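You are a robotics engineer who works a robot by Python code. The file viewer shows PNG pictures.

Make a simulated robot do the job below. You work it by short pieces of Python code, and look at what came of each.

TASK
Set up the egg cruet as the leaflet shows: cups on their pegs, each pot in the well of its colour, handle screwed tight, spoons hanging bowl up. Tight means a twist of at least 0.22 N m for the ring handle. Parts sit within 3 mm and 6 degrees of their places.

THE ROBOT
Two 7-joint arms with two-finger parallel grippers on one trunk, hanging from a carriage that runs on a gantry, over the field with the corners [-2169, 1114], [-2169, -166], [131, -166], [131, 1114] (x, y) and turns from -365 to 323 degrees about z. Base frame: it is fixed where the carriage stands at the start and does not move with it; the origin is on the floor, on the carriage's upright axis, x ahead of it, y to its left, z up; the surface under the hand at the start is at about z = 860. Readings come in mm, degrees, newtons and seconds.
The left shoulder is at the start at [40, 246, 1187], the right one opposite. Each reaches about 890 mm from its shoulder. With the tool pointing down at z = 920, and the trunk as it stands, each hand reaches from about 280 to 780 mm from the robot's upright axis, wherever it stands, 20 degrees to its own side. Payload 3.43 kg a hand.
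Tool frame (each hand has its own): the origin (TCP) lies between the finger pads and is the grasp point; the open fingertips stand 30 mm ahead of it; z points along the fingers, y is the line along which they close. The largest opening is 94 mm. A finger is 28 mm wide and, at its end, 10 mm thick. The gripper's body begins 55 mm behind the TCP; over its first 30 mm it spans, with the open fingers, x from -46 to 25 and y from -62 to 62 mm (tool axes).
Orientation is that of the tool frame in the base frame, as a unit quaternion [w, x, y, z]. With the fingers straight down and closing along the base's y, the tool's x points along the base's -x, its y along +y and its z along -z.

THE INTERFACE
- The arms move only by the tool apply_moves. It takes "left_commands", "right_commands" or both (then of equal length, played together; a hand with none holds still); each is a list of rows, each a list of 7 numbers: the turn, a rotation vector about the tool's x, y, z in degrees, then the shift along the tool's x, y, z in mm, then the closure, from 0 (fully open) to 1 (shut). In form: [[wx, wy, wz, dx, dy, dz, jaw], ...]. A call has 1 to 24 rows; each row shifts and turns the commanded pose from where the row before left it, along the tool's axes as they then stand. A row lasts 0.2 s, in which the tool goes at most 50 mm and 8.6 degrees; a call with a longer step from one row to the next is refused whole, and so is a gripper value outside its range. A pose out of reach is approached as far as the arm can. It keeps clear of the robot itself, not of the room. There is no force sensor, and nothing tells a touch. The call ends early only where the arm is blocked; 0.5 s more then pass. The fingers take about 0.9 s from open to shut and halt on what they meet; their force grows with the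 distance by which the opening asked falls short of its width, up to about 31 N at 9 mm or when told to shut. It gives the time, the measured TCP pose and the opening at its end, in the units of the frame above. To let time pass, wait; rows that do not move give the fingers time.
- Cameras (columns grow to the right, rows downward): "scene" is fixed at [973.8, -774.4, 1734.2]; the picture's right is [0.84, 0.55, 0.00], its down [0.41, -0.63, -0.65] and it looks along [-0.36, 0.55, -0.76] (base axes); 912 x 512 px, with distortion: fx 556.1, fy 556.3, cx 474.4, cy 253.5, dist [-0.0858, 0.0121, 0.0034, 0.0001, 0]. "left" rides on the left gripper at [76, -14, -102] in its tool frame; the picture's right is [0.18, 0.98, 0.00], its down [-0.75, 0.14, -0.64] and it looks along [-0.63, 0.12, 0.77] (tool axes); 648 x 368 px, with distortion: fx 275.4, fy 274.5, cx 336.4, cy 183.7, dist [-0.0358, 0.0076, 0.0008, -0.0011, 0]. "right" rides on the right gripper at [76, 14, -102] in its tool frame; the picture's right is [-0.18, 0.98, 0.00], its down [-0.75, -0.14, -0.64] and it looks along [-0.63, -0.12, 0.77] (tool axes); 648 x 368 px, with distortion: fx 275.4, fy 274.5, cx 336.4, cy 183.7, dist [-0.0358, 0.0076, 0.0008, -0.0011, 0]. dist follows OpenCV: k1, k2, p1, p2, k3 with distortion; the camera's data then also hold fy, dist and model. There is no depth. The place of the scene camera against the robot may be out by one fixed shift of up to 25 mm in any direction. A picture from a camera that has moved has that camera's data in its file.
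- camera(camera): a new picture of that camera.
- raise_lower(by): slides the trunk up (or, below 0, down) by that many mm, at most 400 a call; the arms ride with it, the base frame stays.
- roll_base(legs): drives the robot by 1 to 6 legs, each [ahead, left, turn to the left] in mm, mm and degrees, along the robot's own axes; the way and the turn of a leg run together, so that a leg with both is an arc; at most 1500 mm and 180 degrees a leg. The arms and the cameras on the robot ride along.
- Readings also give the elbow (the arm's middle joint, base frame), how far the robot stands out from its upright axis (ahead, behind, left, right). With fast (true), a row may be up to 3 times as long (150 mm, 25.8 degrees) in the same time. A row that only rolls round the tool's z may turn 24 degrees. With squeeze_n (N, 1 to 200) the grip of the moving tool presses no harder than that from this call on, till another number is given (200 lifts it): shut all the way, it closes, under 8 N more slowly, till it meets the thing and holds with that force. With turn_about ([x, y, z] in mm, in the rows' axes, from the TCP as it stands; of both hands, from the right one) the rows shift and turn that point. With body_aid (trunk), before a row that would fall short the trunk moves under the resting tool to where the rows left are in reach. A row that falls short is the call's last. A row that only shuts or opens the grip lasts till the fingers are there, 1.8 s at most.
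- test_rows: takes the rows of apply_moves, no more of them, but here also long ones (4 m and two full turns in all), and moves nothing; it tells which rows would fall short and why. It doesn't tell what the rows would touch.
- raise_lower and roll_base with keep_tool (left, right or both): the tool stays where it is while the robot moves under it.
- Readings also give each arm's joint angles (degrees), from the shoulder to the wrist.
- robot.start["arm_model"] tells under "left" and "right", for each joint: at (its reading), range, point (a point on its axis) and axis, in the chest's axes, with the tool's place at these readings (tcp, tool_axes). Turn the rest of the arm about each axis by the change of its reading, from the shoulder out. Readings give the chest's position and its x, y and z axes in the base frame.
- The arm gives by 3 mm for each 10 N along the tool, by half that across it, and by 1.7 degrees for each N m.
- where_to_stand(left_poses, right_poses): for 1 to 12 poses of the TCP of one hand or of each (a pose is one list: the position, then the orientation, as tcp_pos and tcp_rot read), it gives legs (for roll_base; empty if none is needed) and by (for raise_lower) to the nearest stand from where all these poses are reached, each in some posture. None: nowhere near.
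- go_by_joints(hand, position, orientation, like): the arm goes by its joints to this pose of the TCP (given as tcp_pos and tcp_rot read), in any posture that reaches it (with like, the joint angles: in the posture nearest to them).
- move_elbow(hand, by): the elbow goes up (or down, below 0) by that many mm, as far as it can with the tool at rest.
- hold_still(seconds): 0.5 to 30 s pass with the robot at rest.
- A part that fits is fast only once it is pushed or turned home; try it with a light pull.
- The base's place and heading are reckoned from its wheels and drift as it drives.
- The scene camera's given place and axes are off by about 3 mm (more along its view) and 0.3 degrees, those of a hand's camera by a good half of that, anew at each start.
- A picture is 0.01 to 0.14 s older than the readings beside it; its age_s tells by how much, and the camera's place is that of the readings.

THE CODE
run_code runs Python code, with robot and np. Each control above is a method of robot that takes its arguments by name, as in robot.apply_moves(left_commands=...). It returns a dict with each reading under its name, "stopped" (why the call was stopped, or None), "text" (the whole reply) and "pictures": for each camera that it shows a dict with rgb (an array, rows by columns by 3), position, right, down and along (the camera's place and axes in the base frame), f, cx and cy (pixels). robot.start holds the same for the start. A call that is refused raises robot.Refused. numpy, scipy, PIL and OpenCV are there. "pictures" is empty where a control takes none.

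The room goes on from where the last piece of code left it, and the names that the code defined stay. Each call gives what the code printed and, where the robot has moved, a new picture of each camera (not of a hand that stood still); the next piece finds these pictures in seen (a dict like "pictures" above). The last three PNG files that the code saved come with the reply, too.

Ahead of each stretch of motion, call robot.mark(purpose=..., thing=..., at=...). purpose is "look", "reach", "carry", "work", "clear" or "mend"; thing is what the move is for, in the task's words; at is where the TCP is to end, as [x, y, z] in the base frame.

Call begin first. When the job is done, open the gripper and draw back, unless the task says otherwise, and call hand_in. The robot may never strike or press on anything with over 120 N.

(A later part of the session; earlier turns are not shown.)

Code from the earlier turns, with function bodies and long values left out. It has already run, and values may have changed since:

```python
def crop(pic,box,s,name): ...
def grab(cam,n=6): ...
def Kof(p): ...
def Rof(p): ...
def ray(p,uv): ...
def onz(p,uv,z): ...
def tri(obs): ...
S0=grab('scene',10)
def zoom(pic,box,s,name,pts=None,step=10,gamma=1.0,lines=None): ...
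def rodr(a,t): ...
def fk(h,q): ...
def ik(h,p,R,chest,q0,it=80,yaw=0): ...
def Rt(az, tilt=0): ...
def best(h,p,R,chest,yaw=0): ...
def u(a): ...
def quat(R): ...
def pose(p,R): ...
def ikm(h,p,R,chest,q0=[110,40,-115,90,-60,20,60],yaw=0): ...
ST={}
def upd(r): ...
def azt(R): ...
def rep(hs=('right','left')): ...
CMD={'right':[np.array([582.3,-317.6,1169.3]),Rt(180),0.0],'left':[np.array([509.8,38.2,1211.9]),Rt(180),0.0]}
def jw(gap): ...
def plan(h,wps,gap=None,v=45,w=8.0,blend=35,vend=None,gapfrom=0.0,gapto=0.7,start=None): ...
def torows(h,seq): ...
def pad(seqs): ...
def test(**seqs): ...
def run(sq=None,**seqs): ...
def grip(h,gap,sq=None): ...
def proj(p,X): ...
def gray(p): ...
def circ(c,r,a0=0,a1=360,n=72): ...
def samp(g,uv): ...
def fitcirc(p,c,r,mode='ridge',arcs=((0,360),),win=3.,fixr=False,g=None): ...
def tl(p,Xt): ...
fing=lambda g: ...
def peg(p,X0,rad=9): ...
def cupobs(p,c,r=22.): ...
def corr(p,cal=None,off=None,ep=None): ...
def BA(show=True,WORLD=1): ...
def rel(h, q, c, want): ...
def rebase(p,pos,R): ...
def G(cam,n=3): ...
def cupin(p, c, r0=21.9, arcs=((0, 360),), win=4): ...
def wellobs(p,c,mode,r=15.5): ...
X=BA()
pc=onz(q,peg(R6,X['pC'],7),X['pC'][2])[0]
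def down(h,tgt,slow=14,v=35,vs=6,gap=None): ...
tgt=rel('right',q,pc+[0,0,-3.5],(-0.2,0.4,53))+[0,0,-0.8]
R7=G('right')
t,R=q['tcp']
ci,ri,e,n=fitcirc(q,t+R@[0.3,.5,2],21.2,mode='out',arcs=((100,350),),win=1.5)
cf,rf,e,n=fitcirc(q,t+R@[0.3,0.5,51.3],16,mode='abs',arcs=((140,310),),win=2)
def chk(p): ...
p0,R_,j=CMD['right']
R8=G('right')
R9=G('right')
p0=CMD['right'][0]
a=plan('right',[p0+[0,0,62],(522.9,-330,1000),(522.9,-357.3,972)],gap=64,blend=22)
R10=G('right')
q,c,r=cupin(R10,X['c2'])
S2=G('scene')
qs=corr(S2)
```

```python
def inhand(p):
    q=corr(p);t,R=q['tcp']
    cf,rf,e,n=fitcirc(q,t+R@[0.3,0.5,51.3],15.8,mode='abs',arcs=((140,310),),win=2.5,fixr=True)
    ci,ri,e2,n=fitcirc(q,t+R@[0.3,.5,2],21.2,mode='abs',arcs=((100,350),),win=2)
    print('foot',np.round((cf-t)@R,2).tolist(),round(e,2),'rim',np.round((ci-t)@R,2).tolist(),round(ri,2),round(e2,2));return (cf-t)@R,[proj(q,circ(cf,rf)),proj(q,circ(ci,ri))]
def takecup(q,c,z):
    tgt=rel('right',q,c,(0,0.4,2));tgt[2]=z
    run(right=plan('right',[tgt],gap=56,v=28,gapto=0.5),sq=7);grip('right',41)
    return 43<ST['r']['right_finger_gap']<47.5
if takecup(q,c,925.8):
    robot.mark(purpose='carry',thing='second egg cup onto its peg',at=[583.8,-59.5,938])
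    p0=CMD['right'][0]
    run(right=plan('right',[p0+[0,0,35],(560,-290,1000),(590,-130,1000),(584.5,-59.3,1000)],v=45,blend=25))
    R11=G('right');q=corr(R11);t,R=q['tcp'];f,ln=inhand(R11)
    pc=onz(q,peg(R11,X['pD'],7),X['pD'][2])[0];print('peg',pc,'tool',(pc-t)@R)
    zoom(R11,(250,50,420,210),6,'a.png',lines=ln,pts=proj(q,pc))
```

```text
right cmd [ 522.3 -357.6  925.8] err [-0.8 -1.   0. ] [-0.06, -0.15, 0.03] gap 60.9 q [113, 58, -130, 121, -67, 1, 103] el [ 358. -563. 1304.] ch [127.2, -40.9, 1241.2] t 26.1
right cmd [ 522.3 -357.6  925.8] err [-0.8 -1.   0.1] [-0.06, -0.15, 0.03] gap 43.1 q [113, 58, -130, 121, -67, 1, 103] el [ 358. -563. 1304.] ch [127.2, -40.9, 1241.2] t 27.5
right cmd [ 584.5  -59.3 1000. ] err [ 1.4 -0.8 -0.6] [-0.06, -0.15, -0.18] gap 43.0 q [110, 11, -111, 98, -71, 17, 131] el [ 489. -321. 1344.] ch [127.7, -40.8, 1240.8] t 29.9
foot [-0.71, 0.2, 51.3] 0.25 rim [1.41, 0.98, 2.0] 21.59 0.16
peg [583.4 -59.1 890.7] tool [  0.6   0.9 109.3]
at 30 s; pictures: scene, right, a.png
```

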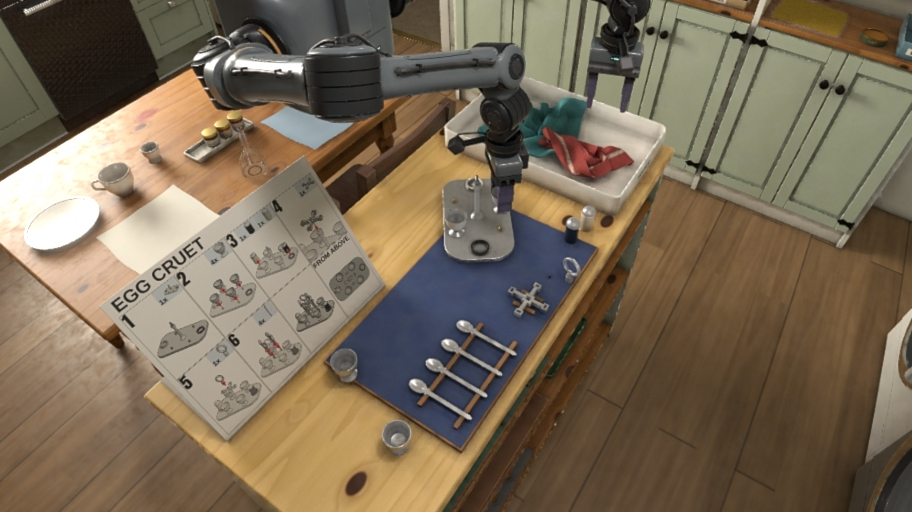

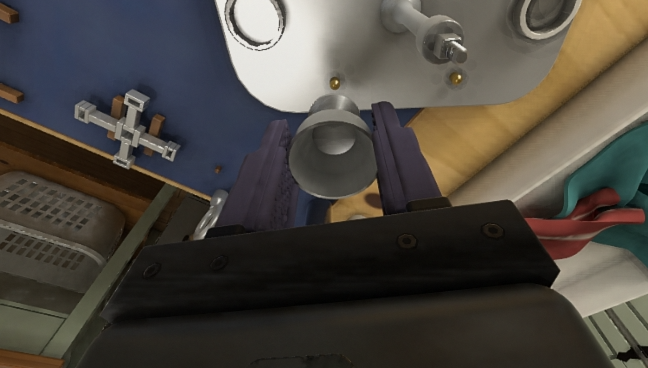

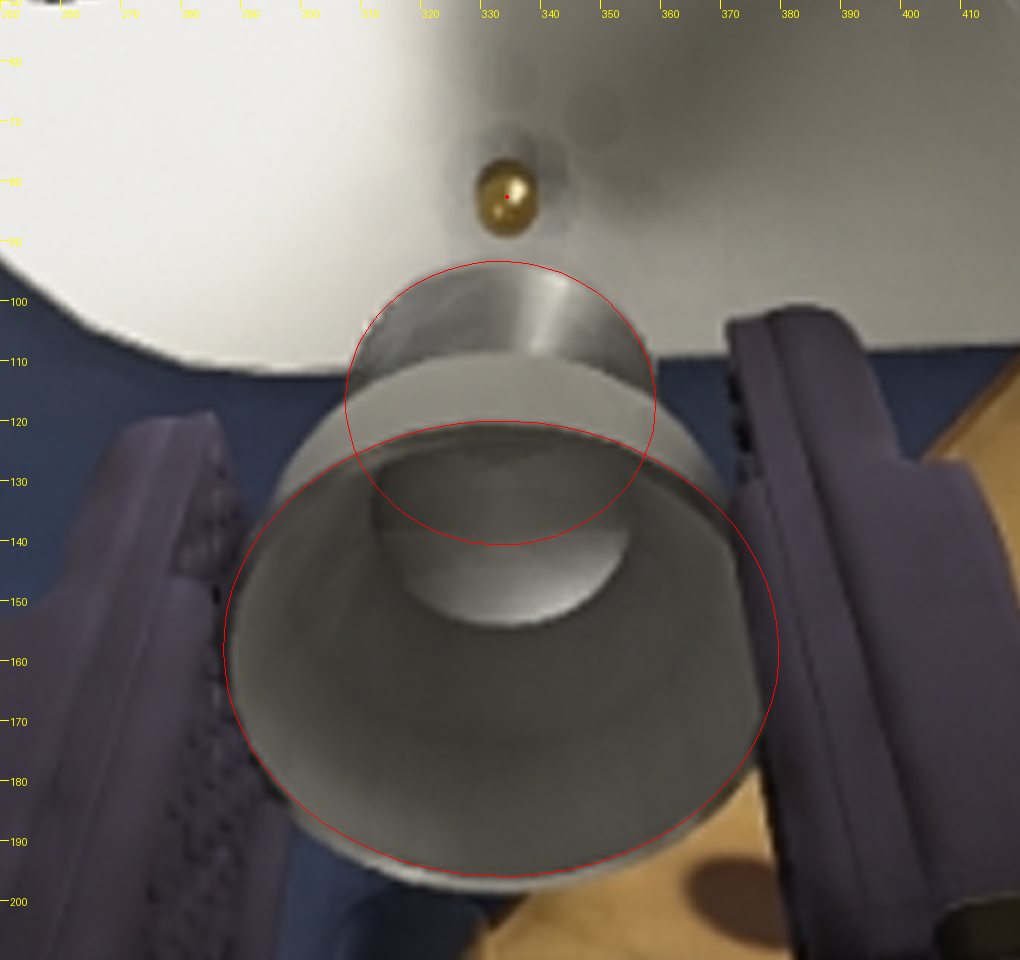

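```python
tgt=rel('right',q,pc,(-0.2,0.4,53));tgt[2]=937.6;print(tgt)
run(right=down('right',tgt))
R12=G('right');q=corr(R12);f,ln=inhand(R12)
print('pegB resid',proj(q,X['pB'])[0]-peg(R12,X['pB'],7),'R11',proj(corr(R11),X['pB'])[0]-peg(R11,X['pB'],7))
zoom(R12,(250,50,420,210),5,'a.png',lines=ln)
zoom(R11,(370,0,490,100),11,'b.png',step=5)
zoom(R11,(60,75,200,185),10,'c.png',step=5)
```

```text
[583.5 -59.5 937.6]
right cmd [583.5 -59.5 937.6] err [ 1.1 -0.6 -1.3] [-0.06, -0.15, -0.08] gap 43.0 q [103, 10, -114, 96, -67, 10, 131] el [ 498. -313. 1305.] ch [127.7, -40.7, 1240.8] t 32.0
foot [-0.83, 0.18, 51.3] 0.16 rim [1.93, 0.11, 2.0] 20.95 0.37
pegB resid [-1.4 -8.2] R11 [-0.6  0.2]
at 32 s; pictures: scene, right, a.png, b.png, c.png
```

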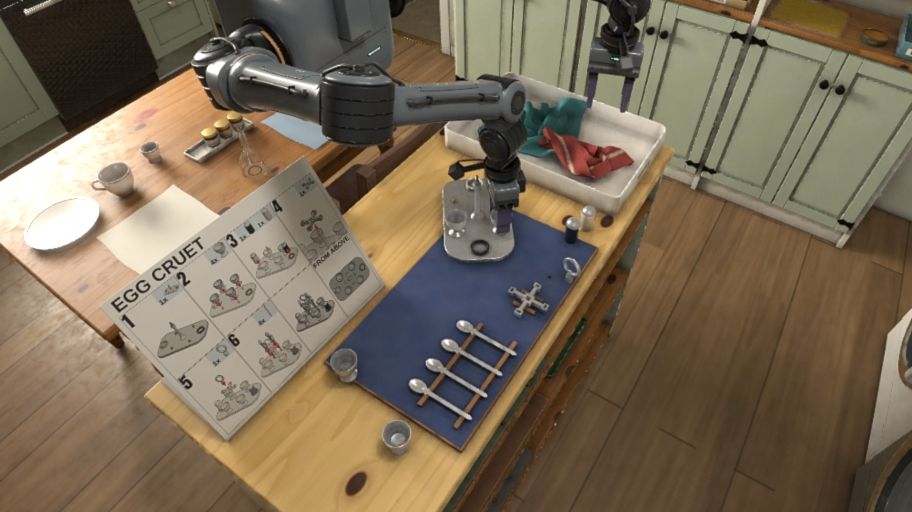

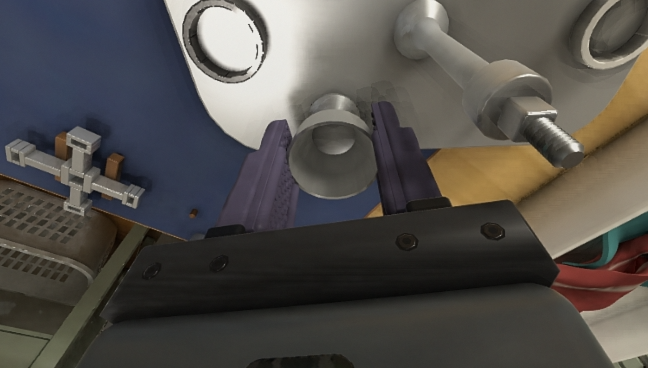

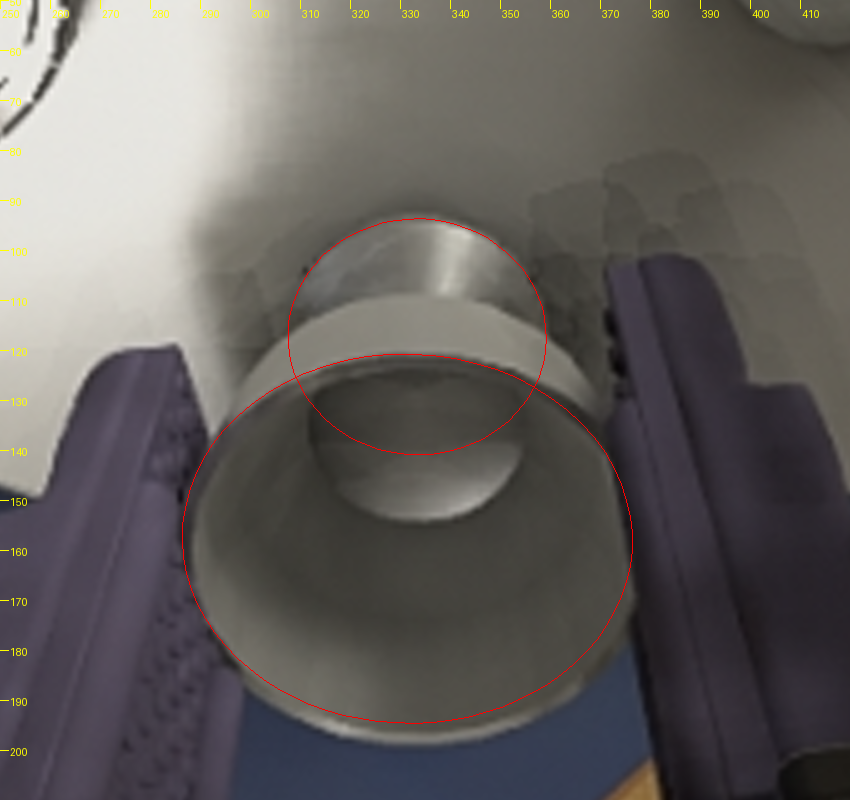

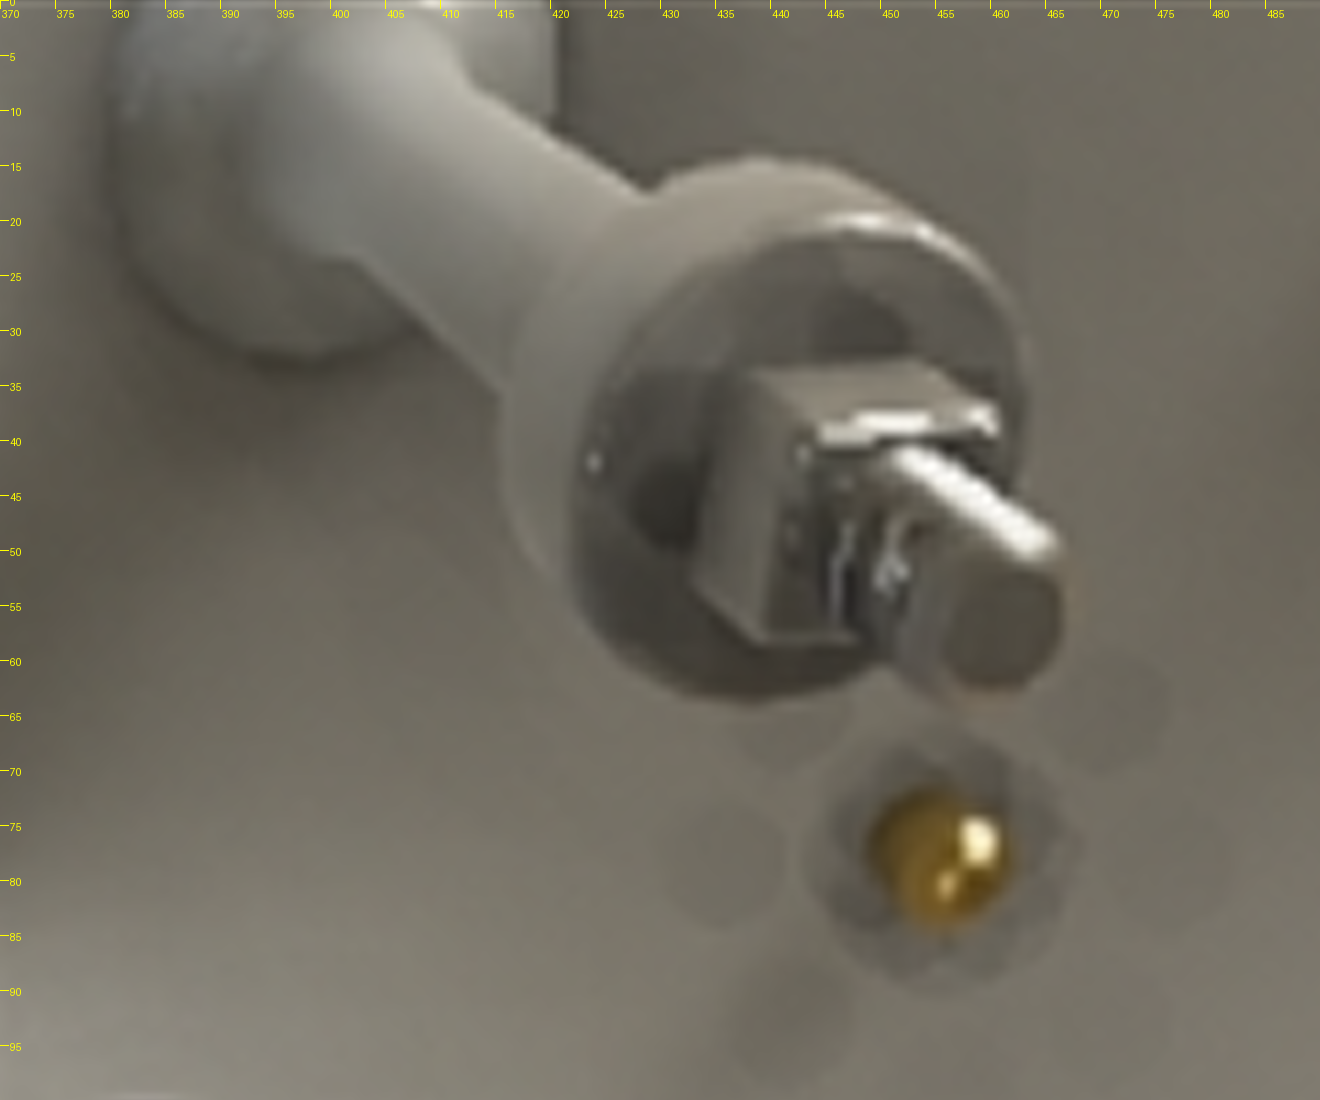

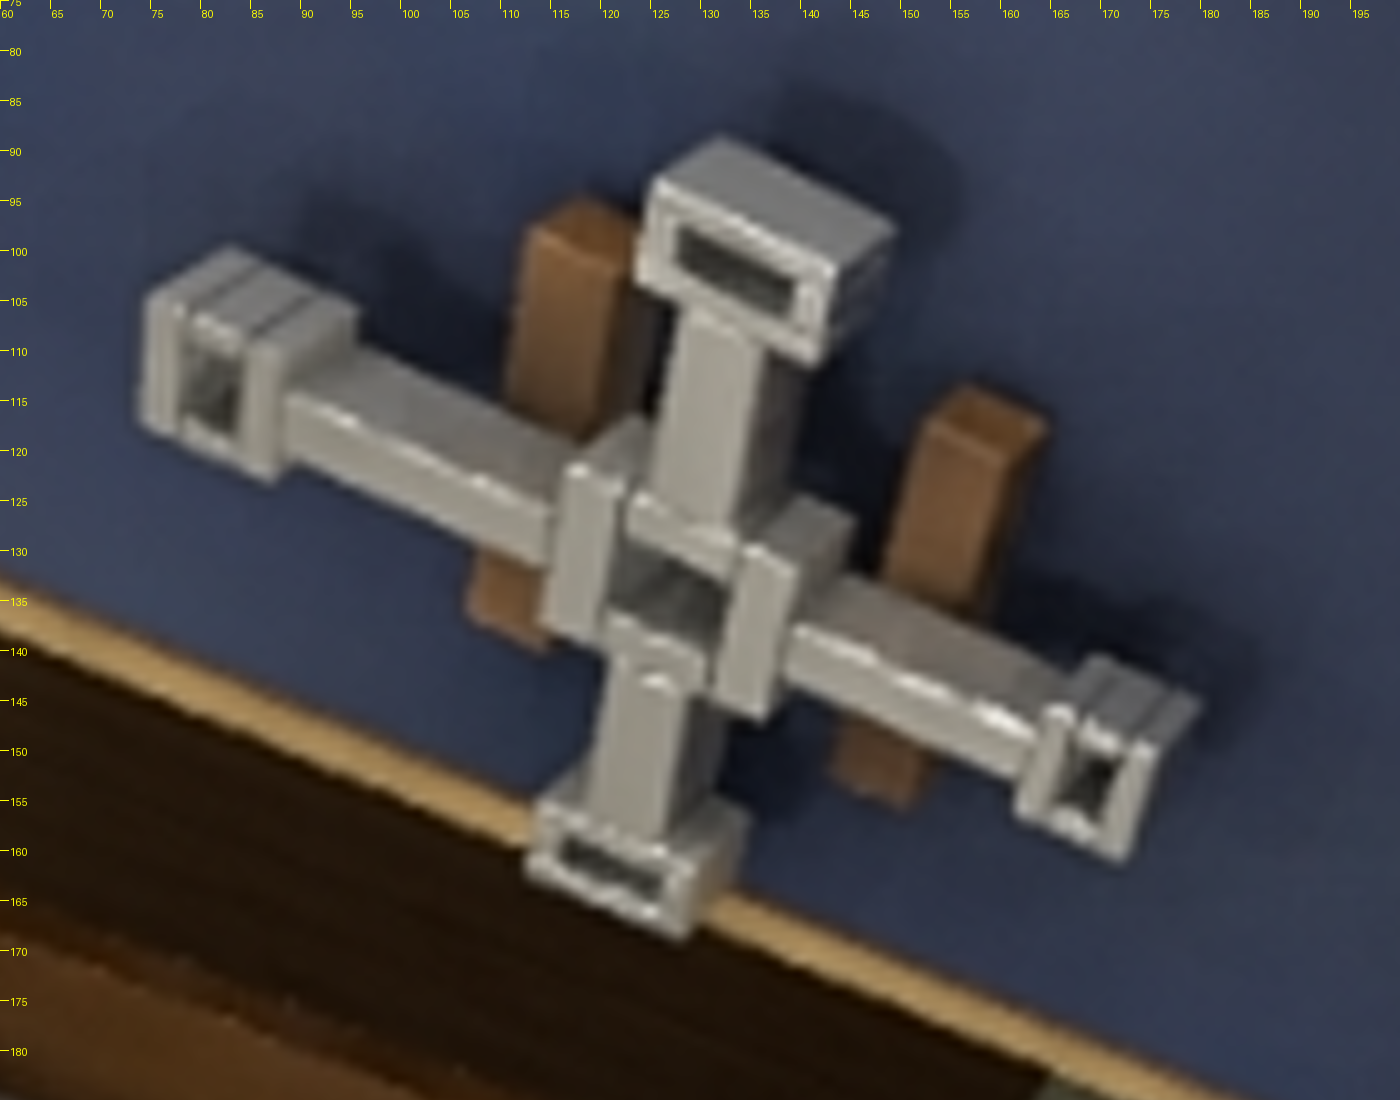

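```python
print('car resid R12',proj(corr(R12),X['car']),proj(corr(R12),X['corn']))
c4,r,e,n=fitcirc(corr(S0),(686,-542,913.8),21.5,win=4);c2s=fitcirc(corr(S0),X['c3'],21.5,win=4)[0];print(c4,r,c2s-X['c3'])
robot.mark(purpose='clear',thing='second egg cup',at=[583.5,-59.5,990])
grip('right',60)
robot.mark(purpose='reach',thing='third egg cup',at=[float(c4[0]),float(c4[1]),916.4])
p0=CMD['right'][0]
a=plan('right',[p0+[0,0,62],(c4[0]-8,c4[1]+35,995),(c4[0],c4[1],962)],gap=64,blend=22);test(right=a);run(right=a)
R13=G('right');q,c,r=cupin(R13,c4)
zoom(R13,(230,50,440,220),5,'a.png',lines=[proj(q,circ(c,r))])
zoom(R12,(440,40,610,185),9,'b.png',step=5)
```

```text
car resid R12 [[ 75.2 178.8]] [[193.9 212.5]]
[ 687.4 -539.   913.8] 22.027228374691003 [0.5 0.3 0. ]
right cmd [583.5 -59.5 937.6] err [ 1.2 -0.5 -1.3] [-0.06, -0.15, -0.08] gap 59.9 q [103, 10, -114, 96, -67, 10, 131] el [ 498. -313. 1305.] ch [127.7, -40.7, 1240.8] t 32.7
TEST 14 rows: every row is in reach
right cmd [ 687.4 -539.   962. ] err [ 0.   0.  -1.9] [-0.04, 0.11, 0.03] gap 63.5 q [109, 48, -131, 65, -70, 23, 61] el [ 406. -521. 1297.] ch [127.7, -40.8, 1238.1] t 36.2
rim [ 686.5 -540.4  913.8] r 21.78 e 0.09 90 tool [ 1.6 -0.4 48.2] by radius [ 1.2 -0.5 49. ]
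at 36 s; pictures: scene, right, a.png, b.png
```

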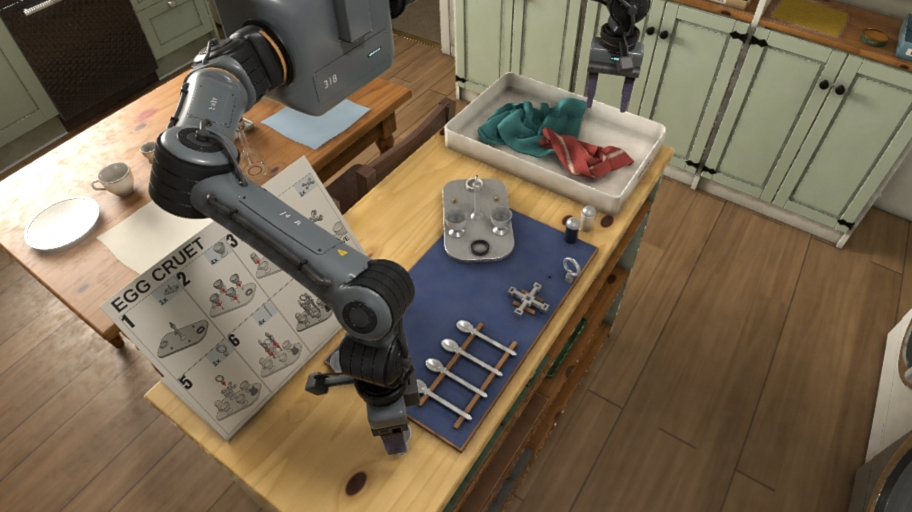

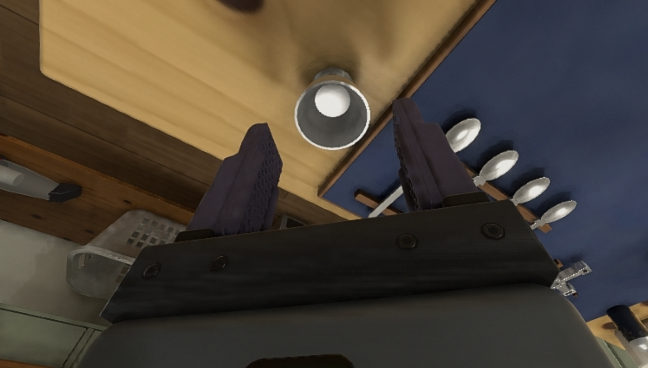

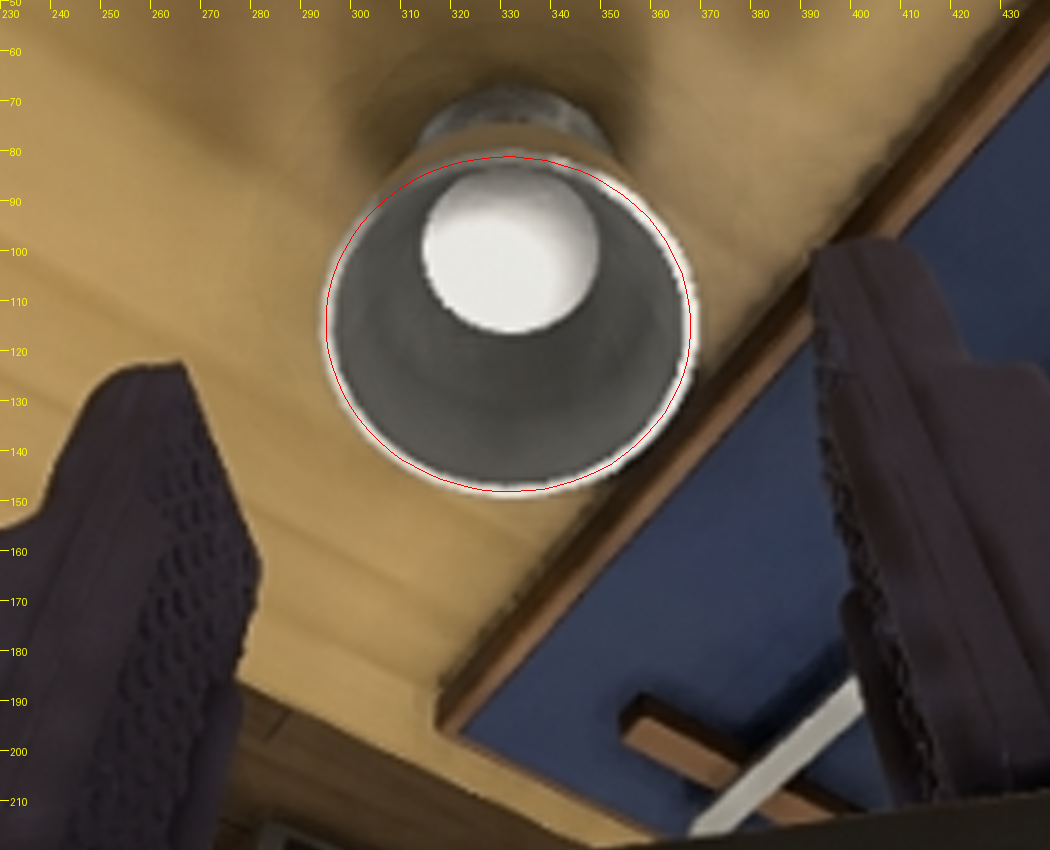

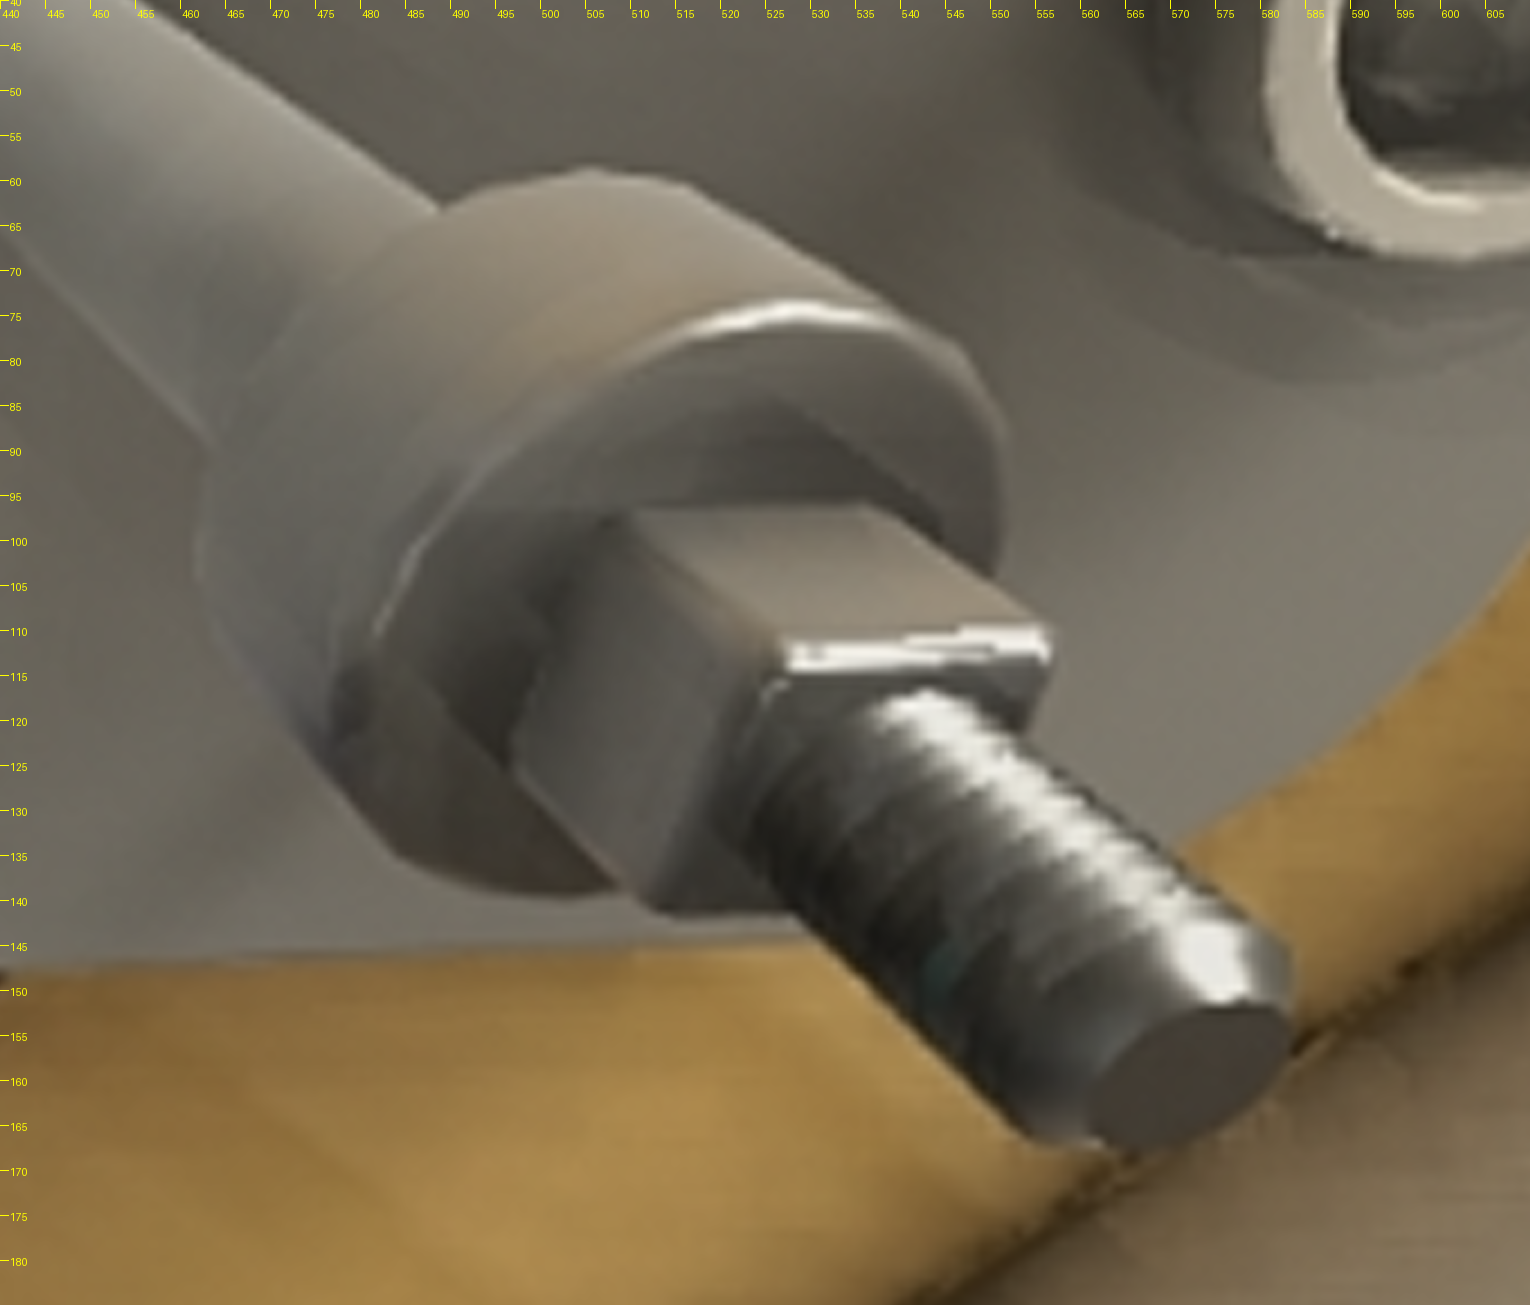

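```python
c=c+[0.2,0.2,-0.5]
if takecup(q,c,916.0) or 42<ST['r']['right_finger_gap']<43.1:
    robot.mark(purpose='carry',thing='third egg cup onto its peg',at=[528,16,937])
    p0=CMD['right'][0]
    a=plan('right',[p0+[0,0,40],(672,-460,1000),(610,-70,1000),(580,12,1000),(528.5,16.2,999)],v=45,blend=25);test(right=a);run(right=a)
    R14=G('right');q=corr(R14);t,R=q['tcp'];f,ln=inhand(R14)
    pc=onz(q,peg(R14,X['pB'],7),X['pB'][2])[0];print('peg',pc,'tool',(pc-t)@R)
    zoom(R14,(250,50,420,210),6,'a.png',lines=ln,pts=proj(q,pc))
```

```text
right cmd [ 687.  -540.5  916. ] err [-0.2 -0.4 -1.7] [0.06, 0.15, 0.03] gap 60.6 q [101, 48, -127, 62, -68, 20, 60] el [ 410. -521. 1270.] ch [126.9, -40.3, 1241.0] t 37.8
right cmd [ 687.  -540.5  916. ] err [-0.1 -0.4 -1.8] [-0.04, 0.11, 0.03] gap 42.4 q [101, 48, -127, 62, -68, 20, 60] el [ 409. -521. 1268.] ch [126.9, -40.3, 1241.0] t 39.9
TEST 17 rows: every row is in reach
right cmd [528.5  16.2 999. ] err [-0.5  0.4 -3. ] [-0.04, 0.11, 0.03] gap 42.4 q [108, 1, -106, 98, -72, 16, 142] el [ 495. -262. 1339.] ch [126.5, -40.4, 1242.2] t 43.9
foot [-0.8, 0.2, 51.3] 0.15 rim [2.08, 1.22, 2.0] 21.19 0.23
peg [529.   16.9 889. ] tool [ -0.9   0.2 110. ]
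at 44 s; pictures: scene, right, a.png
```

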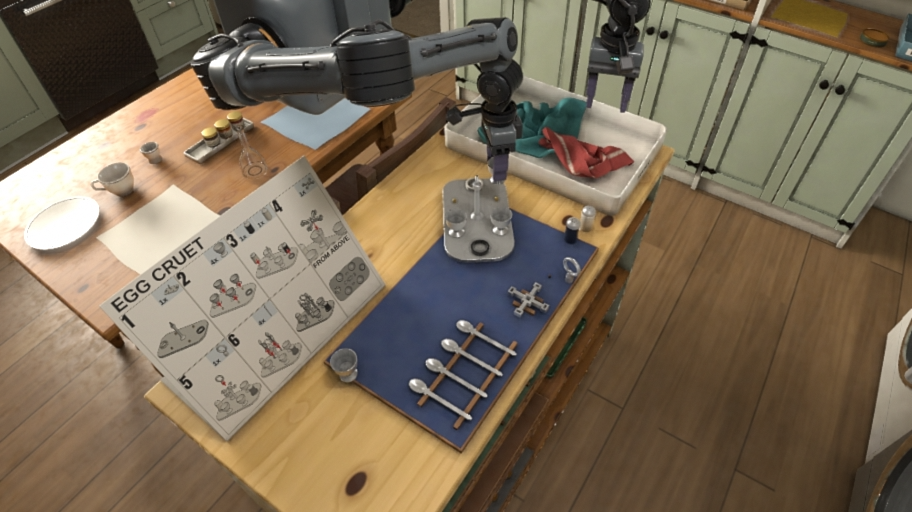

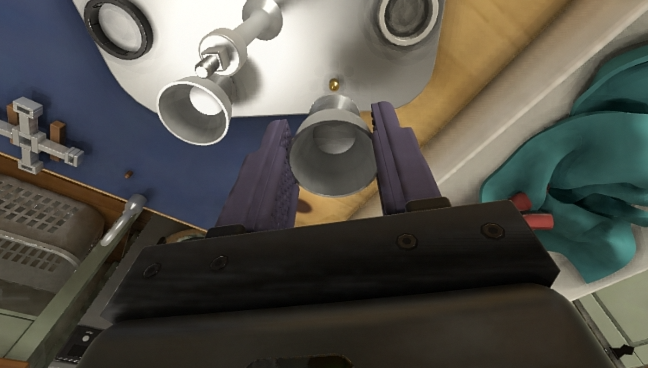

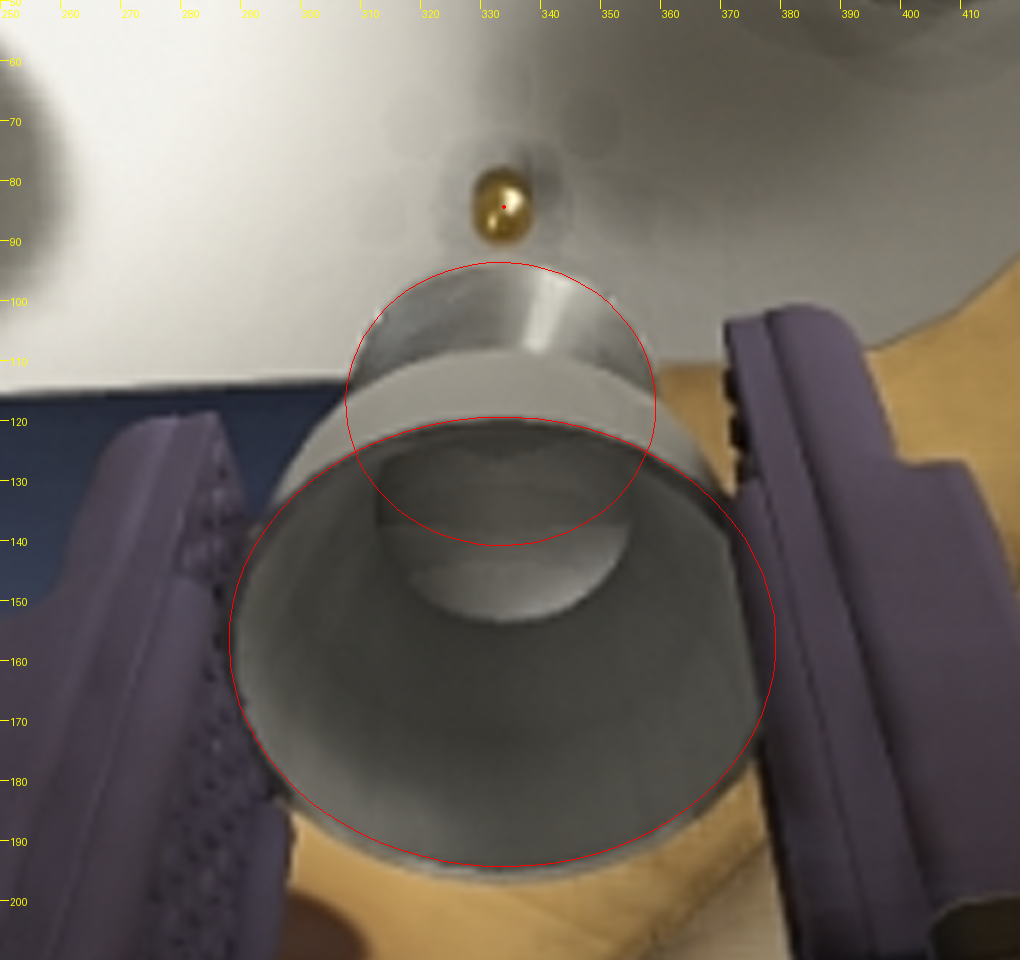

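```python
zoom(R14,(70,0,290,150),7,'a.png',step=5)
zoom(R14,(0,85,160,255),8,'b.png',step=5)
zoom(R12,(0,110,220,230),7,'c.png',step=5)
```

```text
at 44 s; pictures: a.png, b.png, c.png
```

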